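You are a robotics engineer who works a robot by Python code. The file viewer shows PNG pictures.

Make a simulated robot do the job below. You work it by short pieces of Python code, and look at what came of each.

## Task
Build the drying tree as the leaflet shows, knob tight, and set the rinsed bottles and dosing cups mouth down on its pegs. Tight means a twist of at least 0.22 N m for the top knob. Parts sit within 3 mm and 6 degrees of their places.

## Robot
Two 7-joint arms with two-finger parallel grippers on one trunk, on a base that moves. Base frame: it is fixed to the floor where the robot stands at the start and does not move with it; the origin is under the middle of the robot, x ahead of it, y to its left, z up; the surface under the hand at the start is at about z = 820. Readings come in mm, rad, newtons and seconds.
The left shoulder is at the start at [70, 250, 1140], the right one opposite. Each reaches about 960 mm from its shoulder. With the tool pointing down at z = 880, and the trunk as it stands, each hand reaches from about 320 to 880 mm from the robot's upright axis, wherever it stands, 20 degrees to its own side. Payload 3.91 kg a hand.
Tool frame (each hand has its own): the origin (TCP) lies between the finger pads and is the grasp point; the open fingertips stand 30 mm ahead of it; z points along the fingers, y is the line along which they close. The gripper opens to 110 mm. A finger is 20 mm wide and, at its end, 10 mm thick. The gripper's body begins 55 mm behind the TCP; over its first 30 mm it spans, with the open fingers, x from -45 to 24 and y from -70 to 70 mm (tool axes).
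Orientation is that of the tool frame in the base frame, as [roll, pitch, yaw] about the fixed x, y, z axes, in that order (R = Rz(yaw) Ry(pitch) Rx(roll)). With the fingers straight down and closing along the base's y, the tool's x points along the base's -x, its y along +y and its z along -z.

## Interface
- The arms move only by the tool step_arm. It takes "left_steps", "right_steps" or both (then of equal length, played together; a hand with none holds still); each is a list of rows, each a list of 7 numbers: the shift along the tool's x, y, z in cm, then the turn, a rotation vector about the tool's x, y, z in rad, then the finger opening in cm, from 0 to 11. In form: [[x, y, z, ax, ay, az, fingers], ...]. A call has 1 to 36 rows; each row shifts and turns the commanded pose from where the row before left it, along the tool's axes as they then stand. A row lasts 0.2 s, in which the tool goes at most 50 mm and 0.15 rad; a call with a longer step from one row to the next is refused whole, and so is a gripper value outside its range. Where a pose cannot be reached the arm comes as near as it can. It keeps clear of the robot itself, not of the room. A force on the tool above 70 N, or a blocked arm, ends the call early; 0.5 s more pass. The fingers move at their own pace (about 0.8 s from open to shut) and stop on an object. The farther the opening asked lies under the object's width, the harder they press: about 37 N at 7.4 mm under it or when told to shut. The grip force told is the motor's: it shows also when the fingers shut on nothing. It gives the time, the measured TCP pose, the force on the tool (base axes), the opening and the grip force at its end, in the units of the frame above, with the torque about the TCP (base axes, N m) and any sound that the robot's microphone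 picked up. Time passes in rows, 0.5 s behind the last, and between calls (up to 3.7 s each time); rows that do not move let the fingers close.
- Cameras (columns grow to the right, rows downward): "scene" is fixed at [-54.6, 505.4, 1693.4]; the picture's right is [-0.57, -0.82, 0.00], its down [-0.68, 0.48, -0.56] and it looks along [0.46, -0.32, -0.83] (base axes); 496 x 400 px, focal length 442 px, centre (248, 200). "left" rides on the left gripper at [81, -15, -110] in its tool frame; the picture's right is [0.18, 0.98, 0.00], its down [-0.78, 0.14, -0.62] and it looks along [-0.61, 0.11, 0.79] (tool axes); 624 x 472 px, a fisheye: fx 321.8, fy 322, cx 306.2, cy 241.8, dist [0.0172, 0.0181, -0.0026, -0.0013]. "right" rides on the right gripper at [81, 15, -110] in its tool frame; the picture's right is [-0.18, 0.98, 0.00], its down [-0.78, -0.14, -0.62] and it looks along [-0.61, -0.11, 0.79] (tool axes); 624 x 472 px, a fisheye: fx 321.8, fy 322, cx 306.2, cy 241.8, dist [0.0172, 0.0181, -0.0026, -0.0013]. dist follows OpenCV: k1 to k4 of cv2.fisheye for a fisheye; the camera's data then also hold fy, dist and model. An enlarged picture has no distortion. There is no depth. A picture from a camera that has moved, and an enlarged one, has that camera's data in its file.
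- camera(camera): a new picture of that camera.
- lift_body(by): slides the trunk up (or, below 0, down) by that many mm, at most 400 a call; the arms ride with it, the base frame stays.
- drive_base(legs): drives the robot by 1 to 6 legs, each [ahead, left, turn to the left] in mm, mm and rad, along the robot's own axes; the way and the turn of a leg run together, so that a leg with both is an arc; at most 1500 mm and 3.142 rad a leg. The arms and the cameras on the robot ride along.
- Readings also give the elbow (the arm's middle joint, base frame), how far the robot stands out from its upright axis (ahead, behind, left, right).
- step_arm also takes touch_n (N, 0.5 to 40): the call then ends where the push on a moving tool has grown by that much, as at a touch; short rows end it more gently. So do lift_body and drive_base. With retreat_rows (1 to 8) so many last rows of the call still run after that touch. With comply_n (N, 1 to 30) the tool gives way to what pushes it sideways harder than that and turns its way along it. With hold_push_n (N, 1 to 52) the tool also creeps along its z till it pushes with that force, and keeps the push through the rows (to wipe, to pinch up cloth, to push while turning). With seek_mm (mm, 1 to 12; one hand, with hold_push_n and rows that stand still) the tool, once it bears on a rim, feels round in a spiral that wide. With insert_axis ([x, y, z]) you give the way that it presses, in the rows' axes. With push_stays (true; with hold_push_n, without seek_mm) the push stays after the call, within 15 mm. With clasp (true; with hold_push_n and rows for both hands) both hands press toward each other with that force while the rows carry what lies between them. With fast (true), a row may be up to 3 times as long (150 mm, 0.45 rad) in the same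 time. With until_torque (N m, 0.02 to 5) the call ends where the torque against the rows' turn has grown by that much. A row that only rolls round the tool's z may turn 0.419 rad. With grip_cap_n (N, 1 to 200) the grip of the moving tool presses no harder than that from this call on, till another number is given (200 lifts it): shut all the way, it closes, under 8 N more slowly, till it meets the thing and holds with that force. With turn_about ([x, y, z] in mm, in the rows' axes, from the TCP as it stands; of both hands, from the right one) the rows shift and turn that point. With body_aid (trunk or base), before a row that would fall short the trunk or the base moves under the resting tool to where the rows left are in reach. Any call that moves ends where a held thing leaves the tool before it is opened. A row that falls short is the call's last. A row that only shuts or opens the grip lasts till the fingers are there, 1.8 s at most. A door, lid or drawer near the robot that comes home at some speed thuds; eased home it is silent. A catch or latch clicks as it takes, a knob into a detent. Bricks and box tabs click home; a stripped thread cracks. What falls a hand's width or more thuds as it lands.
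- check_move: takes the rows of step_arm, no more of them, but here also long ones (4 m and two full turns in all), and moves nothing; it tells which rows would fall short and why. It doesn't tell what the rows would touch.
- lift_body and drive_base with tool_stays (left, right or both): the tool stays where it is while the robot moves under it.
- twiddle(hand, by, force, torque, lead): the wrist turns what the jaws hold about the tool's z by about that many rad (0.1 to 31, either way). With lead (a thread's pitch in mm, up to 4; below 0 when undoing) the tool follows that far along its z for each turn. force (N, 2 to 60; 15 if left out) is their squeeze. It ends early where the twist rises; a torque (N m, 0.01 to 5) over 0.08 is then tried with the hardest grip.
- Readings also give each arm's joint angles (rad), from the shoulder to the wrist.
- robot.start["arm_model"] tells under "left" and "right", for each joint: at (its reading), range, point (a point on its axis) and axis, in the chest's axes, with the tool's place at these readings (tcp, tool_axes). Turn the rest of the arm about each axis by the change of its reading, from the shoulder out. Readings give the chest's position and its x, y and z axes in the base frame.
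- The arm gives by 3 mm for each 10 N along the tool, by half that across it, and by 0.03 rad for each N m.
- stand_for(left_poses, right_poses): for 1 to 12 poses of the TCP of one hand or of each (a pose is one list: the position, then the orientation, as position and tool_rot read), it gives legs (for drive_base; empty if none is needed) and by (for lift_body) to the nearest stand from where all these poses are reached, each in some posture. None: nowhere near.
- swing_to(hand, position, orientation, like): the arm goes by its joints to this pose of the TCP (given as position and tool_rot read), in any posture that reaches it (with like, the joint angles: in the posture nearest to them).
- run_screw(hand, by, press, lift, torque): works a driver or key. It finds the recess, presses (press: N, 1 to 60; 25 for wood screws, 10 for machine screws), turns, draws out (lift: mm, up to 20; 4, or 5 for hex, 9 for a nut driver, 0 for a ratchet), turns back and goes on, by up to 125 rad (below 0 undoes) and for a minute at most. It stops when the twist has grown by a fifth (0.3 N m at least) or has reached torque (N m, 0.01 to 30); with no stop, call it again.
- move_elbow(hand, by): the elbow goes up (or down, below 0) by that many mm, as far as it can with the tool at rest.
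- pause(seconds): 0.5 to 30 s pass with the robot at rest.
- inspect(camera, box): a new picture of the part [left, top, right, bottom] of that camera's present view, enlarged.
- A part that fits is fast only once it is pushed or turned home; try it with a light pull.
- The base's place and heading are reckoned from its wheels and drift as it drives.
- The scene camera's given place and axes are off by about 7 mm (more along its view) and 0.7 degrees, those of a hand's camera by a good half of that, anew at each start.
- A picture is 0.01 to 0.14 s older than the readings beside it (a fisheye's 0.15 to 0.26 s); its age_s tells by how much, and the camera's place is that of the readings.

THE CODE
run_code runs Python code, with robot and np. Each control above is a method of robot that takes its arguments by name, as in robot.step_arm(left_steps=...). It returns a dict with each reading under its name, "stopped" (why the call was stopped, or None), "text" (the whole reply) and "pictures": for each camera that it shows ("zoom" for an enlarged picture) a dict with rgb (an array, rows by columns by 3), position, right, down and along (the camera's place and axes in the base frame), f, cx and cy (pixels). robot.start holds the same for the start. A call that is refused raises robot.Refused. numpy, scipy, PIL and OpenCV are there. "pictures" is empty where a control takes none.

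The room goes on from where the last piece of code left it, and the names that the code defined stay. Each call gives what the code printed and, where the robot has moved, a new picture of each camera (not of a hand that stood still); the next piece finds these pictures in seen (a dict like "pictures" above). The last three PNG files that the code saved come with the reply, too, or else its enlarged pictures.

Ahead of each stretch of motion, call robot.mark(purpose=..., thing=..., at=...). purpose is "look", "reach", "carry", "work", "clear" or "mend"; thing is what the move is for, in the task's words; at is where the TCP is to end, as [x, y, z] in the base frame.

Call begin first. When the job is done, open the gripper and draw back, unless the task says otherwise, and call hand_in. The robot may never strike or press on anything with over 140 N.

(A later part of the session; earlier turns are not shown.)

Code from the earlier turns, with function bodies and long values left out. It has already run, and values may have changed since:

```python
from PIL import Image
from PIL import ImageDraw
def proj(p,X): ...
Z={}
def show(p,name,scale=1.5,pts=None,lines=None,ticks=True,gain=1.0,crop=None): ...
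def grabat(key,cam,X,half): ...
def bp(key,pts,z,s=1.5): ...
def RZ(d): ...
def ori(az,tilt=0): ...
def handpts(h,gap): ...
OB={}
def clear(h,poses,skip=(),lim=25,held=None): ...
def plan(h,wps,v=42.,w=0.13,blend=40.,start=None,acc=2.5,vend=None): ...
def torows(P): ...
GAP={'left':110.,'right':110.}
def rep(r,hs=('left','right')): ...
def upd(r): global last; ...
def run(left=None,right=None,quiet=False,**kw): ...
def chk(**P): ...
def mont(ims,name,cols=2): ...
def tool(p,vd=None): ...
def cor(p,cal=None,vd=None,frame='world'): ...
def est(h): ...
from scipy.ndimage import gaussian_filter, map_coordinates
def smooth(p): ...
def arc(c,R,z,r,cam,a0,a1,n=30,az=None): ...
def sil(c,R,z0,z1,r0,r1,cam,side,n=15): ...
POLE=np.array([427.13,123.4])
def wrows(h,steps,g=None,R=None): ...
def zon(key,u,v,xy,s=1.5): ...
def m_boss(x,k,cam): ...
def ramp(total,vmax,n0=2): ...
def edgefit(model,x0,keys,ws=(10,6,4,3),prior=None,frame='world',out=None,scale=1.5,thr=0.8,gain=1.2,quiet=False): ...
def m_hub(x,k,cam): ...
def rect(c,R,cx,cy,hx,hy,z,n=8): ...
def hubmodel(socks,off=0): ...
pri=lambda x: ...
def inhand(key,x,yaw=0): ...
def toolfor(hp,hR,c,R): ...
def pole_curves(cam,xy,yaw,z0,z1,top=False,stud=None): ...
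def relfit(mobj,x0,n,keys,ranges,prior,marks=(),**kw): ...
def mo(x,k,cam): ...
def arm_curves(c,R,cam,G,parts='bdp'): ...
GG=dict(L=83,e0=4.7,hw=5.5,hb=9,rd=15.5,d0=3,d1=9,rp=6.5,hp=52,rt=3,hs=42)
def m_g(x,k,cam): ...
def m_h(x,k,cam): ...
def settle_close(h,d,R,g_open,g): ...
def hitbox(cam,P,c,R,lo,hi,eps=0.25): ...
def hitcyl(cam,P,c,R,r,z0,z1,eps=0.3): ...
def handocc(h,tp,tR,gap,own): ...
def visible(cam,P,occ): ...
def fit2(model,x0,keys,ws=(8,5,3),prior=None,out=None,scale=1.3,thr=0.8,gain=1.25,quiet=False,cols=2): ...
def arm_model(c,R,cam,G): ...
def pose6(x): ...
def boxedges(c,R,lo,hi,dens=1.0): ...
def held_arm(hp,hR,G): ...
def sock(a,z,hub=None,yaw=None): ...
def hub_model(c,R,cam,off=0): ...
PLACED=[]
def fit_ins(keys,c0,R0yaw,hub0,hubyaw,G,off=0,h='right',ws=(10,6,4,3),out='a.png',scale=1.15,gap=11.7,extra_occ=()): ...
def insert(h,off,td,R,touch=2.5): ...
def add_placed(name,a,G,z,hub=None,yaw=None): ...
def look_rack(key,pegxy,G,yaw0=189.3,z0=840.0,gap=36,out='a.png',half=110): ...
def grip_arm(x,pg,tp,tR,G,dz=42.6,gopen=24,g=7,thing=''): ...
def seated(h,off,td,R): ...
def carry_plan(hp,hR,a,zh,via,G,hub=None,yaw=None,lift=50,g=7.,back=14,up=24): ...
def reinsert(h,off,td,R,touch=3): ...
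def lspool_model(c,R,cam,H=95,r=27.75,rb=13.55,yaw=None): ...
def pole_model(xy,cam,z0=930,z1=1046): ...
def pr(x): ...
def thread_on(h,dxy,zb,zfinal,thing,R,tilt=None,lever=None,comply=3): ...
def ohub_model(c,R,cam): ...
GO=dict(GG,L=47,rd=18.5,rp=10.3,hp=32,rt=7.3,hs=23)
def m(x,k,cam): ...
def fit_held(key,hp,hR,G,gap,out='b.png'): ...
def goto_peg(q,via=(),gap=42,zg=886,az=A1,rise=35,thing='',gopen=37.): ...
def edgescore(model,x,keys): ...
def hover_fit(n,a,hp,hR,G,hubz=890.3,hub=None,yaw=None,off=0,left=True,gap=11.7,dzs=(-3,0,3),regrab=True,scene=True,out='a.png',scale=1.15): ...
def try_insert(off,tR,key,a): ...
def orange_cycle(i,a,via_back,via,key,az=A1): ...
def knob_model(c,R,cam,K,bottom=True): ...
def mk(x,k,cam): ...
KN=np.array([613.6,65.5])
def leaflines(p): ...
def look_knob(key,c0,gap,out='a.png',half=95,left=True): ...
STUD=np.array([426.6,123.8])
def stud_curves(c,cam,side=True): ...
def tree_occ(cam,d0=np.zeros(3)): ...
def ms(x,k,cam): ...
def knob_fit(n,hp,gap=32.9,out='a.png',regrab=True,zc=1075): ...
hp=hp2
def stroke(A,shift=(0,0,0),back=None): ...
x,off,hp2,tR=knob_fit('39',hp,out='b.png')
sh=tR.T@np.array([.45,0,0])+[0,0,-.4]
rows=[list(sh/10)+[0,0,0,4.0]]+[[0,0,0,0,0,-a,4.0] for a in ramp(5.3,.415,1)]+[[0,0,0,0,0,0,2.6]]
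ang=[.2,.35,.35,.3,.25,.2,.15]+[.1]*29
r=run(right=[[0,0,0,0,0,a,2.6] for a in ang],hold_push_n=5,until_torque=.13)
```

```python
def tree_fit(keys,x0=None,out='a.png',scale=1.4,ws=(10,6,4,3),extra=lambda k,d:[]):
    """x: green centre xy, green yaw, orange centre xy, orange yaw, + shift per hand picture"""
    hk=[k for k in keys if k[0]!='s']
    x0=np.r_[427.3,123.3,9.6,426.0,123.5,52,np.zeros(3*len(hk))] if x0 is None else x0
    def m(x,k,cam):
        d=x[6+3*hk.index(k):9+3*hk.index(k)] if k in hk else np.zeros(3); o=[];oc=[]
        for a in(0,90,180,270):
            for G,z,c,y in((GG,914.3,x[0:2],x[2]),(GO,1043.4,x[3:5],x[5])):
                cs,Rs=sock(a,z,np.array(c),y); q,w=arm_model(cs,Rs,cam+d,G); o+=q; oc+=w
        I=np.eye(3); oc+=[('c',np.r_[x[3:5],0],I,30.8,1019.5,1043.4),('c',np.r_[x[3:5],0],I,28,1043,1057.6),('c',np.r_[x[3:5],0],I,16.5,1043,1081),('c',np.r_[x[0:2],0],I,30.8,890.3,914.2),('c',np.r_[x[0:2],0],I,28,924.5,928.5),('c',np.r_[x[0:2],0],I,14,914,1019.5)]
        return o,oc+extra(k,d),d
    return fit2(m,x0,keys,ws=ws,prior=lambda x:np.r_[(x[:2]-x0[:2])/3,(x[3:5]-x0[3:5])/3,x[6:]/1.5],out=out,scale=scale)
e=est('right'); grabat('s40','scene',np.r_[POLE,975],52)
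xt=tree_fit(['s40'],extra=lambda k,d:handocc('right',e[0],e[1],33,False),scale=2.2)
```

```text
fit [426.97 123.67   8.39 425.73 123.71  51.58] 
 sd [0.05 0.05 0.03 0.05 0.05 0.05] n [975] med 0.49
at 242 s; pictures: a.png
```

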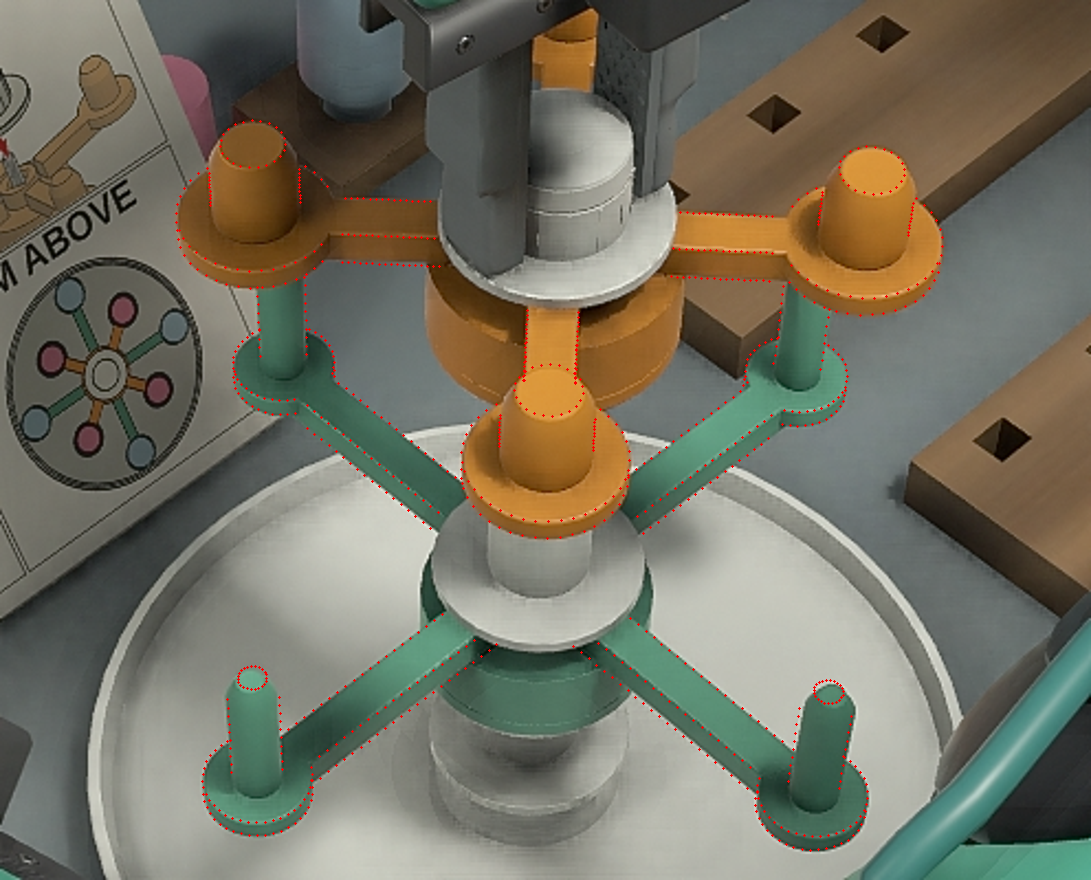

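```python
r=run(right=[[0,0,0,0,0,0,2.5]]*3+[[0,0,0,0,0,.02,2.5]]*12,hold_push_n=10,until_torque=.38)
e=est('right'); grabat('s41','scene',np.r_[POLE,975],52)
xt=tree_fit(['s41'],x0=xt,extra=lambda k,d:handocc('right',e[0],e[1],33,False),scale=1.6)
```

```text
t 245.7 stopped: None
  right [426.9, 123.5, 1087.8] [-3.141, 0.0, -0.211] F [-1.0, 0.7, 8.8] T [-0.04, -0.01, 0.1] gap 32.5 grip 32.8 
    q [1.518, 0.042, -1.548, 1.792, -1.621, 1.599, 1.958] elb [469.9, -249.1, 1270.6]
  | right joints allow a turn about the tool's z of: [1.047, -4.887]
fit [426.91 123.66   8.05 425.75 123.8   50.9 ] 
 sd [0.05 0.05 0.03 0.05 0.05 0.05] n [987] med 0.49
at 246 s; pictures: scene, right, a.png
```

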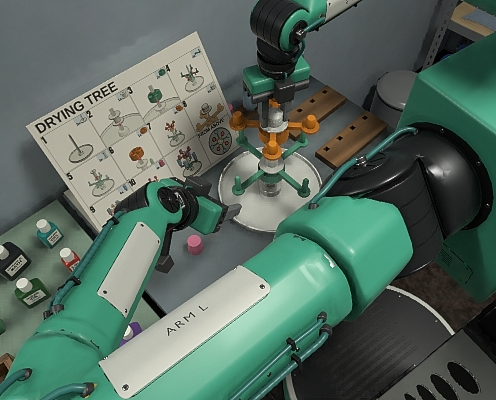

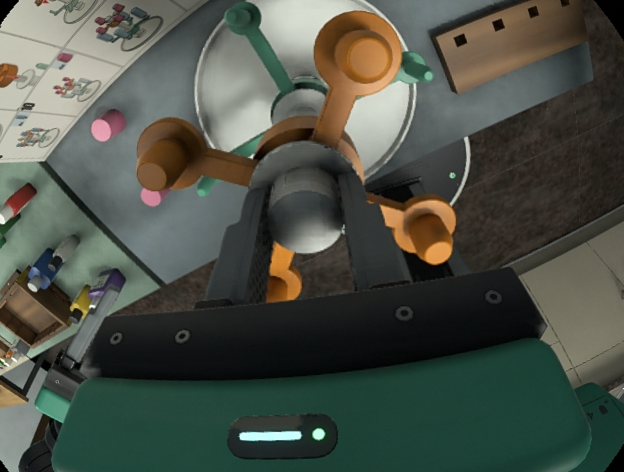

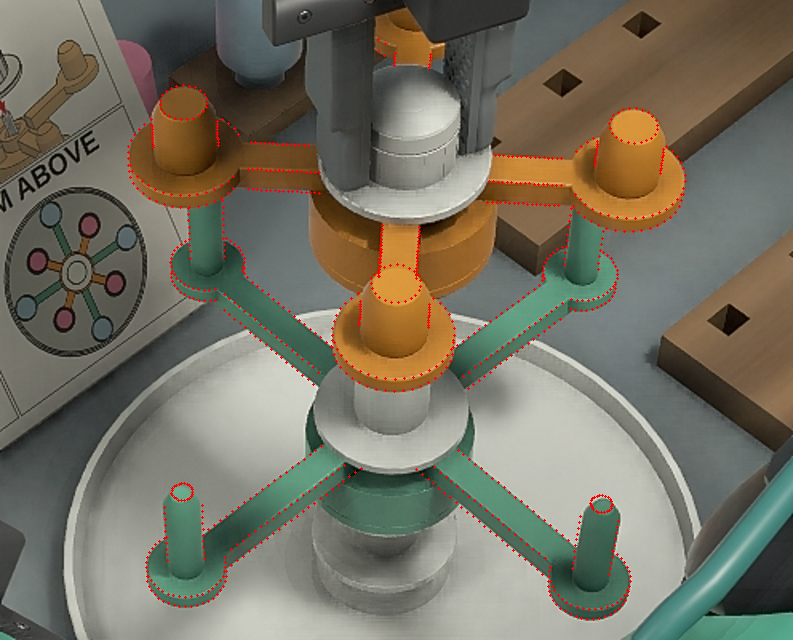

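```python
r=run(right=[[0,0,0,0,0,.035,2.5]]*24,hold_push_n=10,until_torque=.23)
e=est('right'); grabat('s42','scene',np.r_[POLE,975],52)
xt=tree_fit(['s42'],x0=xt,extra=lambda k,d:handocc('right',e[0],e[1],33,False),scale=1.6); print(r['text'])
```

```text
t 250.9 stopped: None
  right [426.9, 123.5, 1087.7] [-3.141, 0.002, -1.056] F [-0.8, -0.4, 11.9] T [0.02, 0.05, 0.22] gap 32.5 grip 32.5 
    q [1.503, 0.04, -1.536, 1.789, -1.634, 1.616, 2.801] elb [471.4, -247.2, 1263.0]
  | right joints allow a turn about the tool's z of: [0.175, -5.76]
fit [426.83 123.74   7.56 425.79 123.96  49.37] 
 sd [0.05 0.05 0.03 0.05 0.05 0.05] n [978] med 0.49
clock: 250.9
left_position: [343.8, 318.7, 1044.5]
left_tool_rot: [3.136, 0.786, 1.956]
left_contact_force: [-0.3, -0.6, -0.4]
left_torque: [0.0, 0.0, -0.03]
left_finger_gap: 70.3
left_gripper_force: 0.0
left_joint angles: [0.808, 1.789, -1.304, 2.417, 1.99, -0.518, -0.974]
left_elbow: [24.8, 644.1, 1340.0]
right_position: [426.9, 123.5, 1087.7]
right_tool_rot: [-3.141, 0.002, -1.056]
right_contact_force: [-0.8, -0.4, 11.9]
right_torque: [0.02, 0.05, 0.22]
right_finger_gap: 32.5
right_gripper_force: 32.5
right_joint angles: [1.503, 0.04, -1.536, 1.789, -1.634, 1.616, 2.801]
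right_elbow: [471.4, -247.2, 1263.0]
right joints allow a turn about the tool's z of: [0.175, -5.76]
trunk travel left (down, up): [-725.0, 215.0]
robot x, y, heading: [4.4, 0.9, -0.003]
stands out: [535.0, 290.0, 722.0, 314.0]
chest position: [1.5, 2.0, 1288.2]
chest axes: [[1.0, 0.0, -0.0017], [0.0, 1.0, -0.0017], [0.0017, 0.0017, 1.0]]
at 251 s; pictures: scene, right, a.png
```

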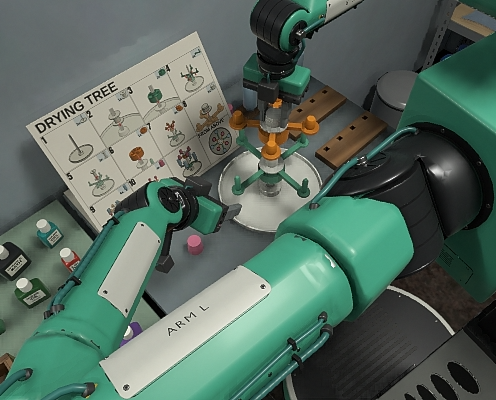

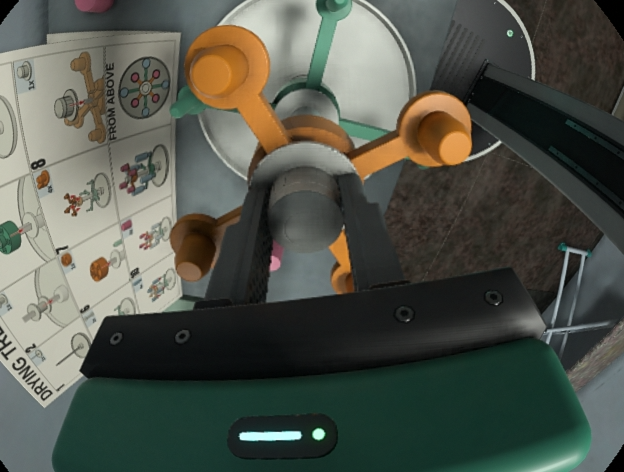

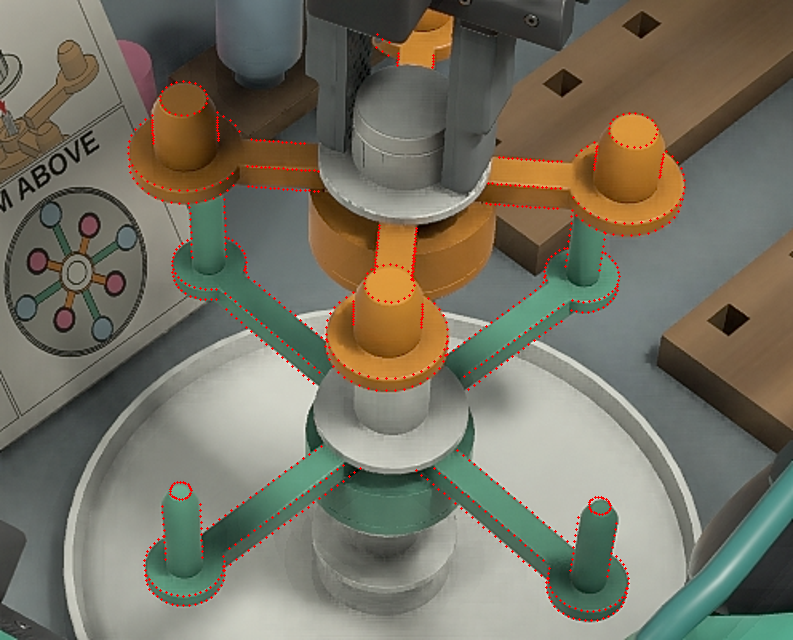

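```python
Q=bp('r29stud',[(167,297),(375,168),(480,320),(268,443)],1053.9,1.2); print('hole sides',[np.linalg.norm(Q[i]-Q[(i+1)%4]).round(2) for i in range(4)],[np.degrees(np.arctan2(*(Q[i]-Q[(i+1)%4])[1::-1])).round(1) for i in range(4)])
est('left'); grabat('l42a','left',np.r_[KN,840],30); grabat('l42b','left',np.r_[606,62,835],42)
a=Z['l33']['rgb'].astype(float); b=Z['l42a']['rgb'].astype(float)
mont([show(Z['l33'],None,1.1,gain=1.2),show(Z['l42a'],None,1.1,gain=1.2),show(Z['l31knob'],None,1.1,gain=1.2),show(Z['l42b'],None,1.1,gain=1.2)],'a.png',cols=2)
```

```text
hole sides [np.float64(12.79), np.float64(13.33), np.float64(13.29), np.float64(13.23)] [np.float64(-80.4), np.float64(-169.4), np.float64(99.1), np.float64(8.4)]
at 251 s; pictures: a.png
```

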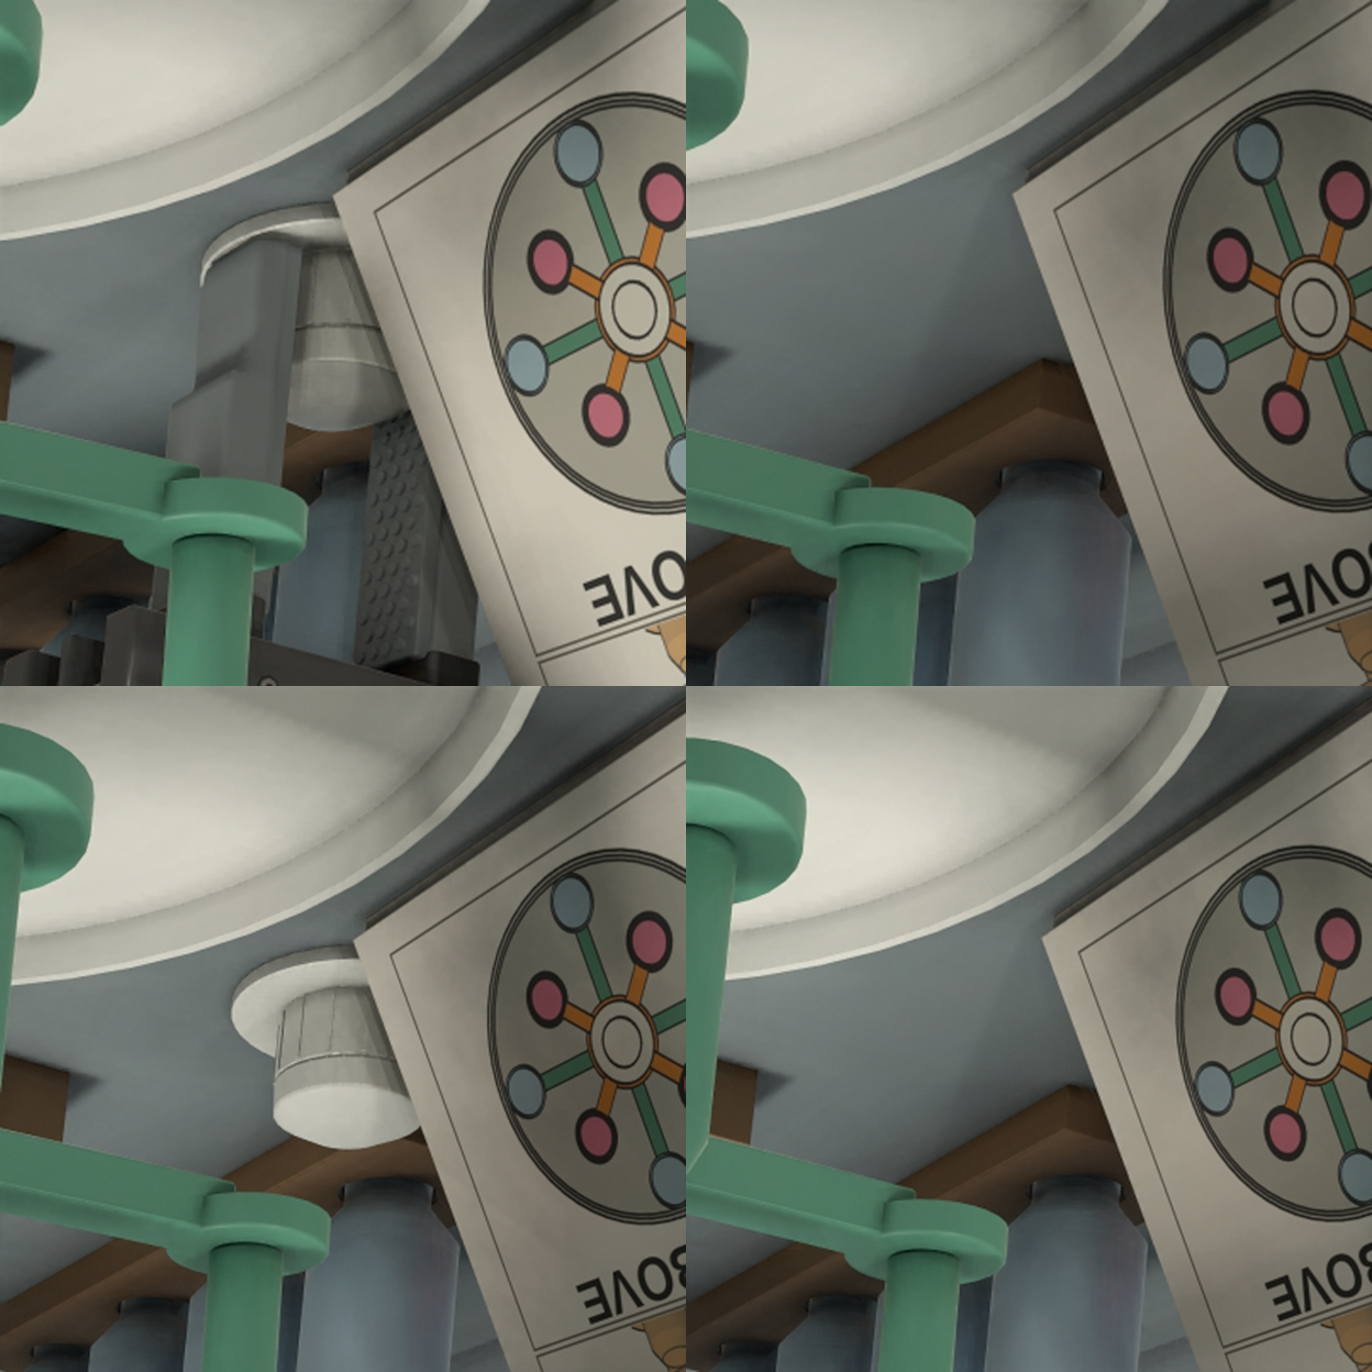

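```python
def rim_profile(k,a0,a1,z=836,r0=127,w=3.5):
    C=cor(Z[k]); im=smooth(Z[k]).mean(2); A=np.radians(np.arange(a0,a1,.1)); rr=np.arange(r0-w,r0+w,.05)
    P=np.stack([POLE[0]+rr[None]*np.cos(A)[:,None],POLE[1]+rr[None]*np.sin(A)[:,None],np.full((len(A),len(rr)),z)],-1)
    U=proj(C,P); V=map_coordinates(im,[U[...,1]-.5,U[...,0]-.5],order=3,mode='nearest'); G=-np.gradient(V,axis=1)
    j=G.argmax(1); out=[]
    for g,jj in zip(G,j):
        s=slice(max(jj-10,0),jj+11); ww=np.maximum(g[s]-g[jj]*.4,0); out.append((ww*rr[s]).sum()/ww.sum())
    return np.degrees(A),np.array(out),U
import matplotlib
```

```text
Traceback (most recent call last):
  File "code120", line 9, in <module>
    import matplotlib
ModuleNotFoundError: No module named 'matplotlib'
at 251 s; pictures: none, as the robot has not moved
```

```python
def rim_profile(k,a0,a1,z=836,r0=127,w=3.5):
    C=cor(Z[k]); im=smooth(Z[k]).mean(2); A=np.radians(np.arange(a0,a1,.1)); rr=np.arange(r0-w,r0+w,.05)
    P=np.stack([POLE[0]+rr[None]*np.cos(A)[:,None],POLE[1]+rr[None]*np.sin(A)[:,None],np.full((len(A),len(rr)),z)],-1)
    U=proj(C,P); V=map_coordinates(im,[U[...,1]-.5,U[...,0]-.5],order=3,mode='nearest'); G=-np.gradient(V,axis=1)
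    j=G.argmax(1); out=[]
    for g,jj in zip(G,j):
        s=slice(max(jj-10,0),jj+11); ww=np.maximum(g[s]-g[jj]*.4,0); out.append((ww*rr[s]).sum()/ww.sum())
    return np.degrees(A),np.array(out),U
for k in('l31knob','l33','l42a','l42b'):
    A,rr,U=rim_profile(k,-22,24); ok=(U[:,70,0]>5)&(U[:,70,1]>5); A,rr=A[ok],rr[ok]
    v=rr-np.polyval(np.polyfit(A,rr,3),A); res=[]
    for n in(24,32,36,40,48,64):
        a=np.sum(v*np.exp(1j*n*np.radians(A)))/len(A)*2; res.append((n,round(abs(a),3),round(np.degrees(np.angle(a))/n,2)))
    print(k,A[0].round(),A[-1].round(),rr.mean().round(2),res)
```

```text
l31knob -22.0 24.0 128.67 [(24, np.float64(0.533), np.float64(-5.73)), (32, np.float64(0.183), np.float64(3.25)), (36, np.float64(0.12), np.float64(1.84)), (40, np.float64(0.147), np.float64(-4.47)), (48, np.float64(0.275), np.float64(1.29)), (64, np.float64(0.096), np.float64(-2.12))]
l33 -22.0 20.0 128.91 [(24, np.float64(0.36), np.float64(-5.92)), (32, np.float64(0.274), np.float64(3.94)), (36, np.float64(0.151), np.float64(1.57)), (40, np.float64(0.108), np.float64(0.91)), (48, np.float64(0.136), np.float64(0.76)), (64, np.float64(0.218), np.float64(2.56))]
l42a -22.0 20.0 128.89 [(24, np.float64(0.502), np.float64(-7.41)), (32, np.float64(0.364), np.float64(2.16)), (36, np.float64(0.306), np.float64(-0.24)), (40, np.float64(0.174), np.float64(-1.5)), (48, np.float64(0.069), np.float64(0.96)), (64, np.float64(0.224), np.float64(1.59))]
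l42b -22.0 24.0 128.81 [(24, np.float64(0.394), np.float64(-7.13)), (32, np.float64(0.266), np.float64(2.18)), (36, np.float64(0.196), np.float64(0.58)), (40, np.float64(0.057), np.float64(-0.81)), (48, np.float64(0.115), np.float64(-0.53)), (64, np.float64(0.2), np.float64(1.44))]
at 251 s; pictures: none, as the robot has not moved
```

```python
im=Image.new('RGB',(1200,700),'white'); dr=ImageDraw.Draw(im)
for i,(k,col) in enumerate((('l31knob','red'),('l33','orange'),('l42a','blue'),('l42b','green'))):
    A,rr,U=rim_profile(k,-24,24,r0=128.3,w=2.5); ok=(U[:,50,0]>5)&(U[:,50,1]>5)&(U[:,50,0]<618); A,rr=A[ok],rr[ok]
    v=rr-np.polyval(np.polyfit(A,rr,2),A)
    dr.line([(600+a*24,100+i*160-b*120) for a,b in zip(A,v)],fill=col,width=2)
for a in range(-24,25,2): dr.line([600+a*24,0,600+a*24,700],fill=(200,200,200)); dr.text((602+a*24,5),str(a),fill='black')
im.save('a.png')
```

```text
at 251 s; pictures: a.png
```

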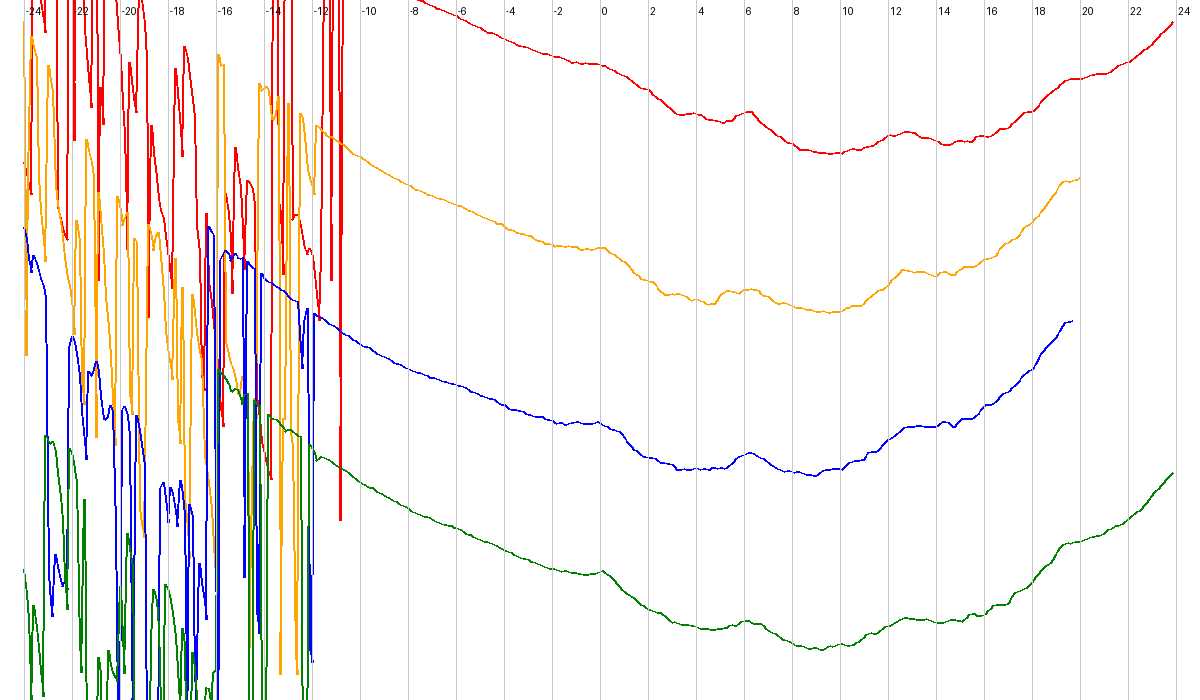

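```python
from scipy.spatial import cKDTree
def set_tree(xt):
    for nm,a in(('F',0),('L',90),('N',180),('R',270)):
        cs,Rs=sock(a,914.3,np.array(xt[0:2]),xt[2]); add_placed('g'+nm,a,GG,914.3,np.array(xt[0:2]),xt[2])
    for nm,a in(('FL',0),('NL',90),('NR',180),('FR',270)): add_placed('o'+nm,a,GO,1043.4,np.array(xt[3:5]),xt[5])
    del PLACED[:-8]
set_tree(xt); OB['knob']=('cyl',*xt[3:5],16.5,1053,1081); OB['knobf']=('cyl',*xt[3:5],28,1053,1057.6)
def hand_cloud(h,p,R,g): return p+np.vstack(list(handpts(h,g).values()))@R.T
def hh(PL,PR):
    n=max(len(PL),len(PR)); out=[]
    for i in range(n):
        a=PL[min(i,len(PL)-1)];b=PR[min(i,len(PR)-1)]; out.append(cKDTree(hand_cloud('left',*a)).query(hand_cloud('right',*b))[0].min())
    return np.array(out).round()
pg=np.array(OB['oNLpeg'][1:3]); print(pg)
RL=ori(-90,60); pL=np.r_[pg+[0,19],1082]; el=est('left'); er=est('right')
PL=plan('left',[(pL-RL[:,2]*50,RL,48),(pL,RL,44)],start=el,blend=[25],v=22,w=.08)
print(len(PL),clear('left',PL,lim=20)); chk(left=PL)
print([(az,hh([PL[-1]],[(er[0],ori(az),40)])[0]) for az in range(-240,60,20)])
```

```text
[371.828 170.253]
12 [(6.4, 'oNLdisc', 'finger', 11), (8.8, 'oNLbar', 'finger', 11), (11.5, 'oNLpeg', 'finger', 11), (19.5, 'knobf', 'finger', 11)]
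every row is in reach
[(-240, np.float64(34.0)), (-220, np.float64(29.0)), (-200, np.float64(22.0)), (-180, np.float64(12.0)), (-160, np.float64(6.0)), (-140, np.float64(7.0)), (-120, np.float64(8.0)), (-100, np.float64(17.0)), (-80, np.float64(26.0)), (-60, np.float64(34.0)), (-40, np.float64(29.0)), (-20, np.float64(22.0)), (0, np.float64(12.0)), (20, np.float64(6.0)), (40, np.float64(7.0))]
at 251 s; pictures: scene
```

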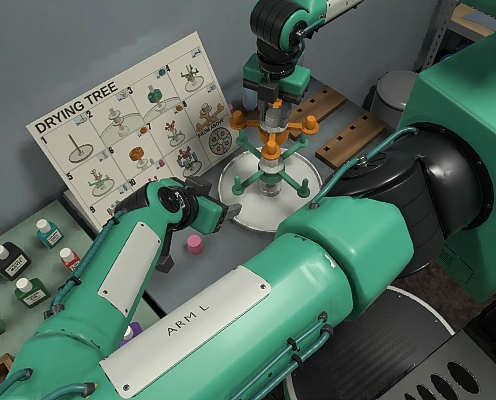

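```python
for azl,t in((-70,60),(-74,60),(-78,60),(-70,68),(-75,68)):
    RL=ori(azl,t); u=RL[:,2]; uh=np.r_[u[:2]/np.linalg.norm(u[:2]),0]; pL=np.r_[pg,1067.5]+6*uh-30*u
    PL=plan('left',[(pL-u*50,RL,42),(pL,RL,37)],start=el,blend=[25],v=22,w=.08)
    print(azl,t,pL.round(),len(PL),clear('left',PL,lim=20)); chk(left=PL)
    print('  ',min(hh([PL[-1]],[(er[0],ori(az),40)])[0] for az in range(-240,60,10)))
```

```text
-70 60 [ 365.  189. 1082.] 11 [(6.0, 'oNLdisc', 'finger', 10), (8.0, 'oNLpeg', 'finger', 10), (11.4, 'oNLbar', 'finger', 10)]
left hand would fall short: row 7 (row 7: joint 4 at its end (1 is at the shoulder); short by 11.0 mm and 0.017 rad; another posture of the arm reaches the last pose; with body_aid the robot looks for a place from which the rows are in reach)
   15.0
-74 60 [ 366.  189. 1082.] 11 [(6.0, 'oNLdisc', 'finger', 10), (8.0, 'oNLpeg', 'finger', 10), (10.8, 'oNLbar', 'finger', 10)]
every row is in reach
   13.0
-78 60 [ 368.  190. 1082.] 11 [(6.0, 'oNLdisc', 'finger', 10), (8.0, 'oNLpeg', 'finger', 10), (10.1, 'oNLbar', 'finger', 10)]
every row is in reach
   11.0
-70 68 [ 364.  191. 1079.] 11 [(5.4, 'oNLdisc', 'finger', 10), (8.0, 'oNLpeg', 'finger', 10), (10.5, 'oNLbar', 'finger', 10)]
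every row is in reach
   16.0
-75 68 [ 366.  191. 1079.] 11 [(5.4, 'oNLdisc', 'finger', 10), (8.0, 'oNLpeg', 'finger', 10), (9.7, 'oNLbar', 'finger', 10)]
every row is in reach
   13.0
at 251 s; pictures: scene
```

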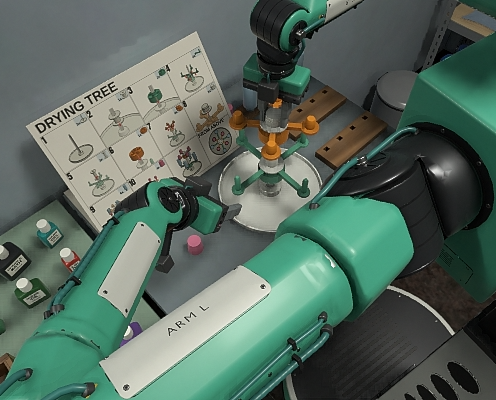

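```python
r=upd(robot.pause(seconds=.5)); rep(r,['right'])
RL=ori(-74,66); u=RL[:,2]; uh=np.r_[u[:2]/np.linalg.norm(u[:2]),0]; pL=np.r_[pg,1067.5]+6*uh-30*u
el=est('left'); PL=plan('left',[(pL-u*50,RL,42),(pL,RL,37)],start=el,blend=[25],v=16,w=.06)
rowsR=[[0,0,-.34,0,0,0,2.5],[0,0,-.05,0,0,0,4.0]]+[[0,0,0,0,0,-a,4.0] for a in ramp(4.8,.415,1)]+[[0,0,0,0,0,0,2.5]]
rowsL=torows(PL); print(len(rowsL),len(rowsR),clear('left',PL,lim=20))
n=max(len(rowsL),len(rowsR)); pad=lambda x:[[float(t) for t in q] for q in x+[[0,0,0,0,0,0,x[-1][6]]]*(n-len(x))]
print(robot.check_move(left_steps=pad(rowsL),right_steps=pad(rowsR))['text'])
```

```text
t 251.4 stopped: None
  right [426.9, 123.5, 1087.7] [-3.141, 0.002, -1.058] F [-2.1, 0.2, 11.8] T [-0.01, 0.07, 0.12] gap 32.5 grip 33.0 
    q [1.503, 0.04, -1.534, 1.789, -1.634, 1.616, 2.805] elb [471.4, -247.2, 1263.0]
  | left_mean force: [0.07, -0.07, 0.38]
  | right_mean force: [-2.13, -0.87, 11.59]
12 16 [(5.6, 'oNLdisc', 'finger', 12), (8.0, 'oNLpeg', 'finger', 12), (10.1, 'oNLbar', 'finger', 12)]
every row is in reach
at 251 s; pictures: scene
```

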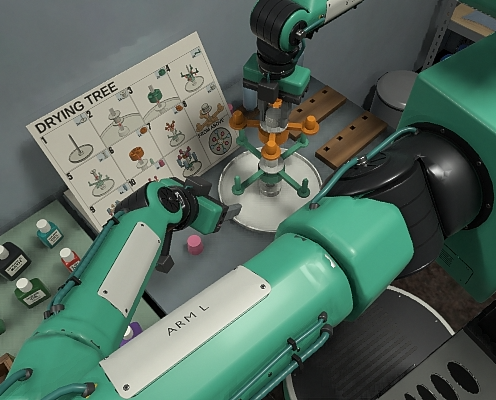

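```python
rowsR=[[0,0,-.34,0,0,0,2.5],[0,0,-.06,0,0,0,2.5],[0,0,0,0,0,0,4.0]]+[[0,0,0,0,0,-a,4.0] for a in ramp(4.8,.415,1)]+[[0,0,0,0,0,0,2.5]]
robot.mark(purpose='reach',thing='orange peg, to hold the tier while the knob is tightened',at=pL.tolist())
r=run(left=[[0,0,0,0,0,0,7.0]]*2+rowsL,right=rowsR)
el=est('left'); er=est('right'); print(el[0],pL)
grabat('l43','left',np.r_[pg,1060]+[12,-10,0],110); grabat('r43','right',np.r_[STUD,1040],175); grabat('s43','scene',np.r_[POLE,975],52)
show(Z['l43'],'a.png',1.3); show(Z['r43'],'b.png',1.3); show(Z['s43'],'c.png',1.6)
```

```text
t 255.8 stopped: None
  left [366.8, 190.1, 1079.3] [-3.138, 1.147, 1.852] F [0.2, 0.4, -0.1] T [0.0, 0.01, -0.01] gap 38.4 grip 0.2 
    q [0.909, 1.491, -1.391, 2.456, 2.117, -0.312, -1.056] elb [107.6, 645.9, 1262.5]
  right [426.7, 123.5, 1087.4] [3.14, -0.001, -2.541] F [-2.6, -0.4, 0.2] T [0.07, -0.09, -0.01] gap 32.5 grip 36.5 
    q [1.557, 0.04, -1.585, 1.791, -1.588, 1.557, -1.991] elb [473.0, -246.6, 1284.8]
  | left joints allow a turn about the tool's z of: [1.92, -4.189]
  | right joints allow a turn about the tool's z of: [5.061, -0.873]
[ 366.218  190.705 1079.126] [ 365.928  190.83  1079.702]
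at 256 s; pictures: scene, right, left, a.png, b.png, c.png
```

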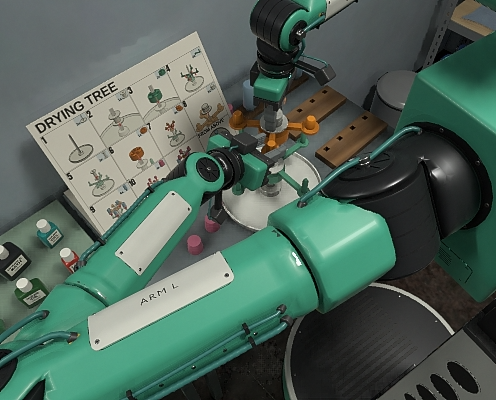

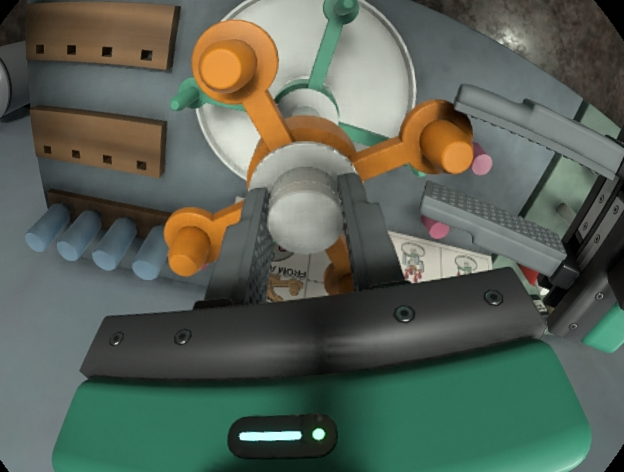

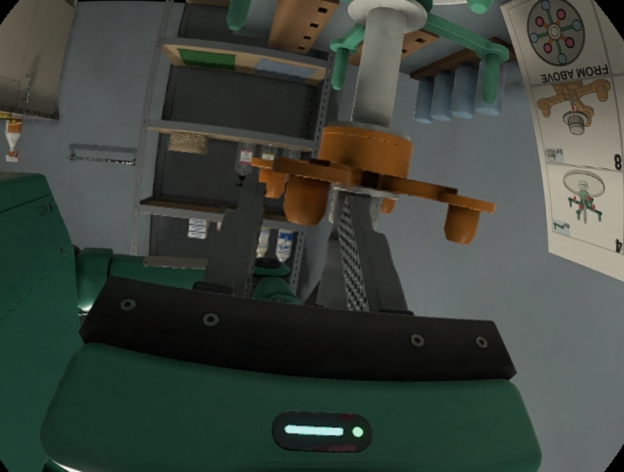

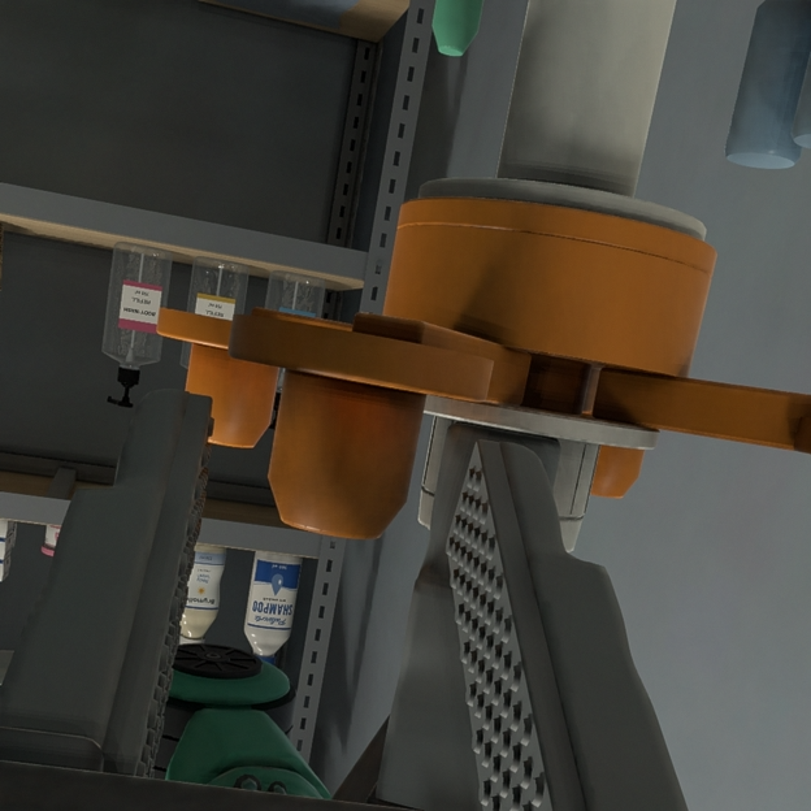

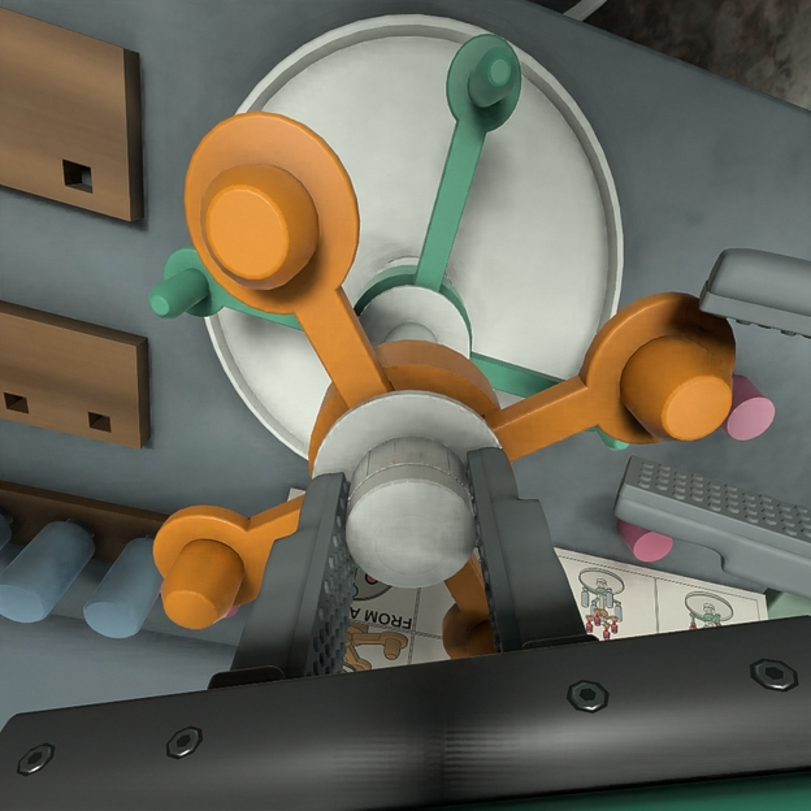

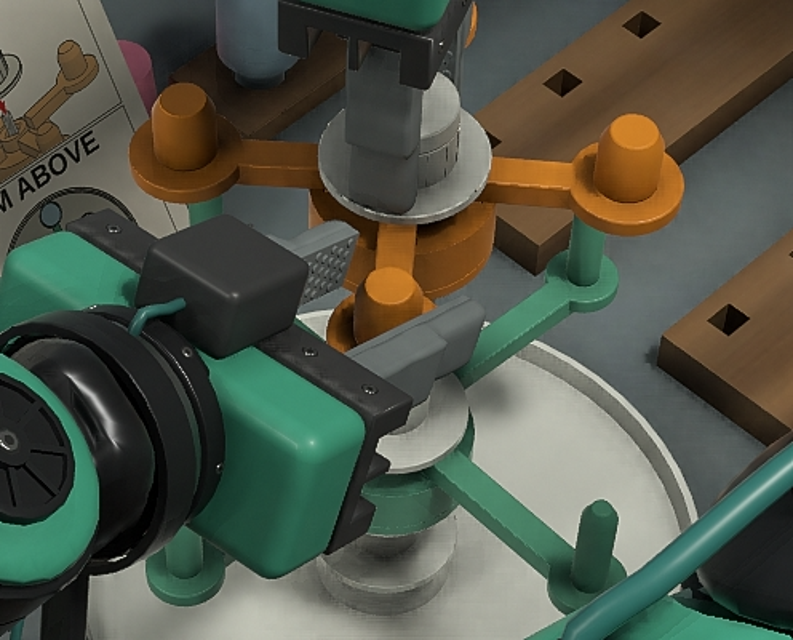

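```python
lt=tool(Z['l43']); rt_=tool(Z['r43'])
def mp(x,k,cam):
    c=np.array(x[:3]); I=np.eye(3)
    o=[sil(c,I,11,23,10.5,10.5,cam,s,10) for s in(1,-1)]+[sil(c,I,4.3,8.8,18.8,18.8,cam,s,6) for s in(1,-1)]+[arc(c,I,31.7,7.5,cam,-70,70,12),arc(c,I,9.4,18.8,cam,-80,80,20)]
    return o,[],np.zeros(3)
c0=np.r_[pg,1043.6]; xp=fit2(mp,c0,['l43'],ws=(14,8,4,3),prior=lambda x:(x-c0)/2,out='a.png')
print('peg (at z+20) in left tool frame',lt[1].T@(xp+[0,0,20]-lt[0]))
xt2=tree_fit(['r43','s43'],x0=np.r_[xt[:6],0,0,0],extra=lambda k,d:handocc('right',rt_[0]+d,rt_[1],33,k[0]=='r')+handocc('left',lt[0],lt[1],38,False),out='b.png',scale=1.2)
fl=[np.array([[x,s*19,30] for x in(-10,10)]+[[10,s*19,0]])@lt[1].T+lt[0]-xt2[6:9] for s in(1,-1)]
show(Z['r43'],'c.png',1.3,lines=[proj(cor(Z['r43']),f) for f in fl])
```

```text
fit [ 372.38  169.62 1042.51] 
 sd [0.13 0.37 0.05] n [64] med 0.51
peg (at z+20) in left tool frame [ 6.085  0.223 26.865]
fit [426.94 123.47   7.58 425.81 123.97  49.38  -0.44  -0.34   0.33] 
 sd [0.06 0.06 0.03 0.05 0.05 0.02 0.06 0.05 0.08] n [698, 648] med 0.49
at 256 s; pictures: a.png, b.png, c.png
```

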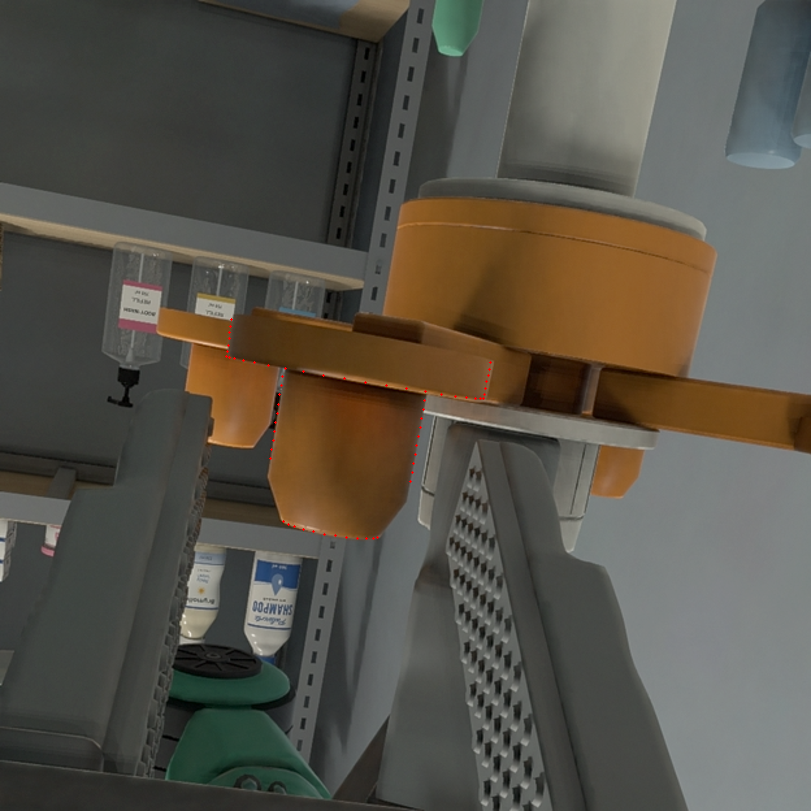

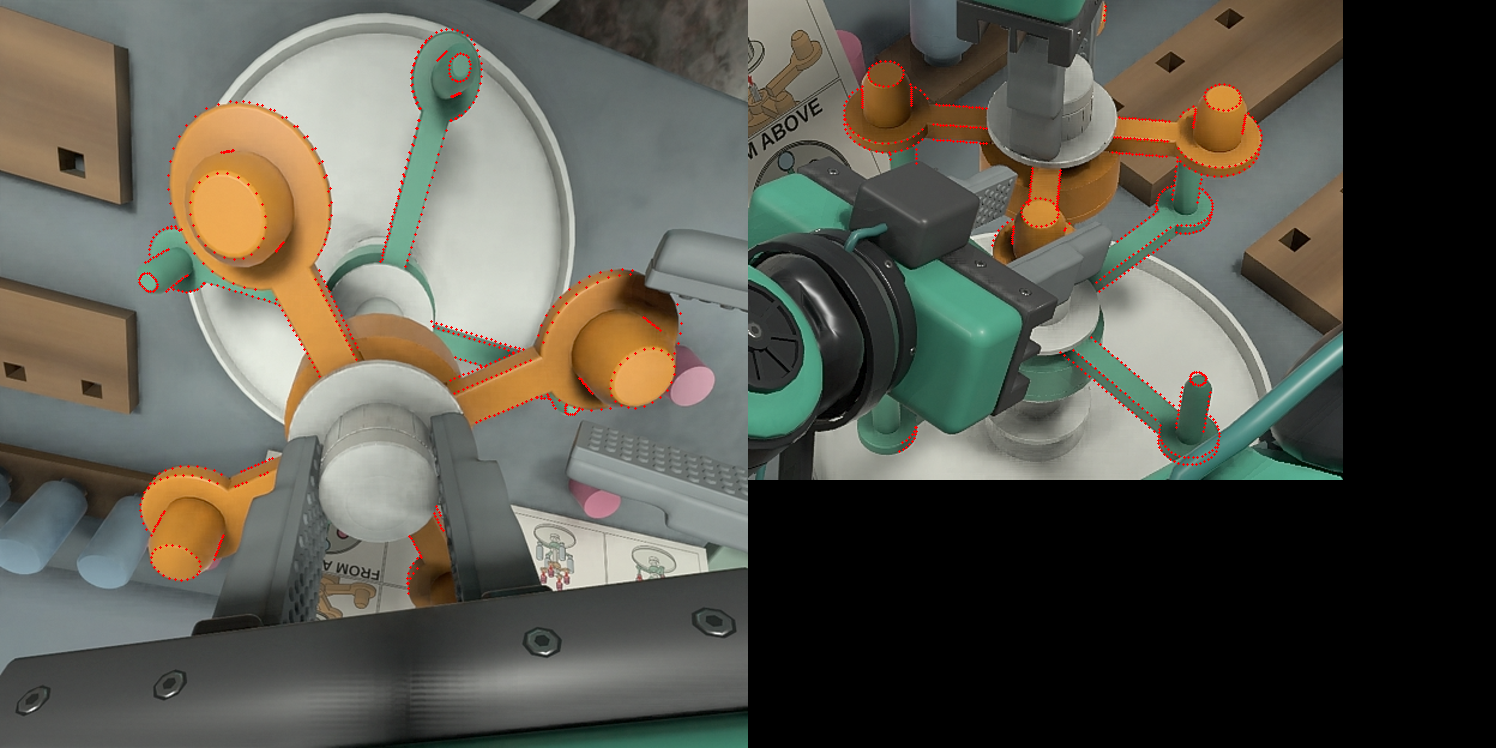

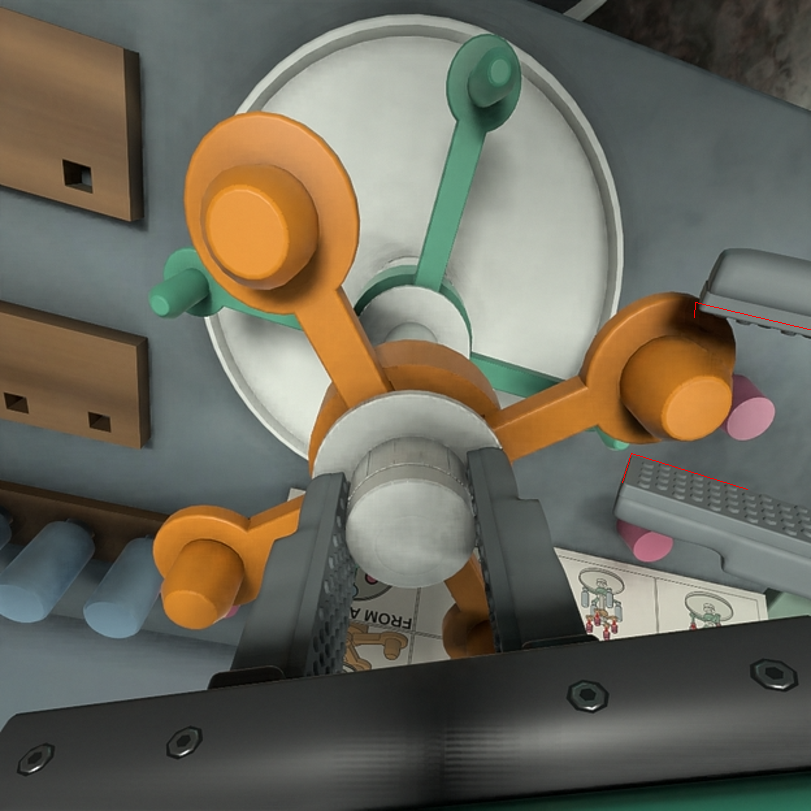

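```python
el=(lt[0],lt[1],37.); pk=np.r_[xp[:2],0]
def about(p,R,c,deg): Q=RZ(deg); c=np.r_[c[:2],0]; return c+Q@(p-c),Q@R
p1,R1=about(el[0]+5*uh+[0,0,-1.5],el[1],pk,-5)
PL=plan('left',[(p1,R1,30)],start=el,v=4,w=.05,acc=1)+[(p1,R1,30),(p1,R1,16.5)]
ctr=xt2[3:5]+(xp[:2]-pg); PT=[(p1,R1,16.5)]+[about(p1,R1,ctr,a)+(16.5,) for a in np.cumsum(ramp(5.2,1.,1))]
print(len(PL),len(PT)); chk(left=PL+PT[1:])
r=run(left=PL)
assert 17<r['left_finger_gap']<23
robot.mark(purpose='work',thing='orange hub, turned back to the middle of its play',at=PT[-1][0].tolist())
r=run(left=PT,touch_n=12); rep(r,['right'])
def tier(n,xt,scale=1.2):
    global lt,rt_
    lt=est('left'); est('right'); grabat(f'r{n}','right',np.r_[STUD,1040],175); grabat(f's{n}','scene',np.r_[POLE,975],52); rt_=tool(Z[f'r{n}'])
    ex=lambda k,d:handocc('right',rt_[0]+d,rt_[1],max(33,GAP['right']),k[0]=='r')+handocc('left',lt[0],lt[1],max(21,GAP['left']),False)
    return tree_fit([f'r{n}',f's{n}'],x0=np.r_[xt[:6],0,0,0],extra=ex,out='b.png',scale=scale,ws=(14,8,4,3))
x0=xt2.copy(); x0[5]+=3.5; xt3=tier(44,x0)
```

```text
6 8
every row is in reach
t 258.0 stopped: None
  left [368.5, 184.8, 1078.3] [-3.136, 1.148, 1.771] F [-1.1, 0.0, -0.4] T [0.0, 0.05, -0.1] gap 19.5 grip 14.9 
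    q [0.901, 1.452, -1.36, 2.416, 2.21, -0.398, -1.161] elb [127.5, 644.9, 1250.7]
  | left_mean force: [-0.21, -0.39, 0.16]
  | right_mean force: [-2.55, -1.34, -0.04]
  | left joints allow a turn about the tool's z of: [1.92, -4.538]
t 259.6 stopped: None
  left [365.6, 181.1, 1076.5] [3.14, 1.155, 1.852] F [5.6, 0.0, -0.4] T [0.03, -0.02, 0.04] gap 19.5 grip 14.0 
    q [0.911, 1.468, -1.405, 2.47, 2.021, -0.283, -0.967] elb [116.9, 646.2, 1253.2]
  | left joints allow a turn about the tool's z of: [2.094, -4.014]
t 259.6 stopped: None
  right [426.7, 123.5, 1087.4] [-3.141, -0.004, -2.537] F [-3.9, 0.2, 0.0] T [0.0, 0.02, 0.1] gap 32.4 grip 37.2 
    q [1.557, 0.04, -1.585, 1.792, -1.588, 1.559, -1.993] elb [473.0, -246.6, 1284.8]
  | left joints allow a turn about the tool's z of: [2.094, -4.014]
fit [427.06 123.41   7.76 425.82 123.87  49.8   -0.42  -0.37   0.76] 
 sd [0.07 0.06 0.03 0.05 0.05 0.03 0.06 0.06 0.1 ] n [619, 584] med 0.51
at 260 s; pictures: scene, left, b.png
```

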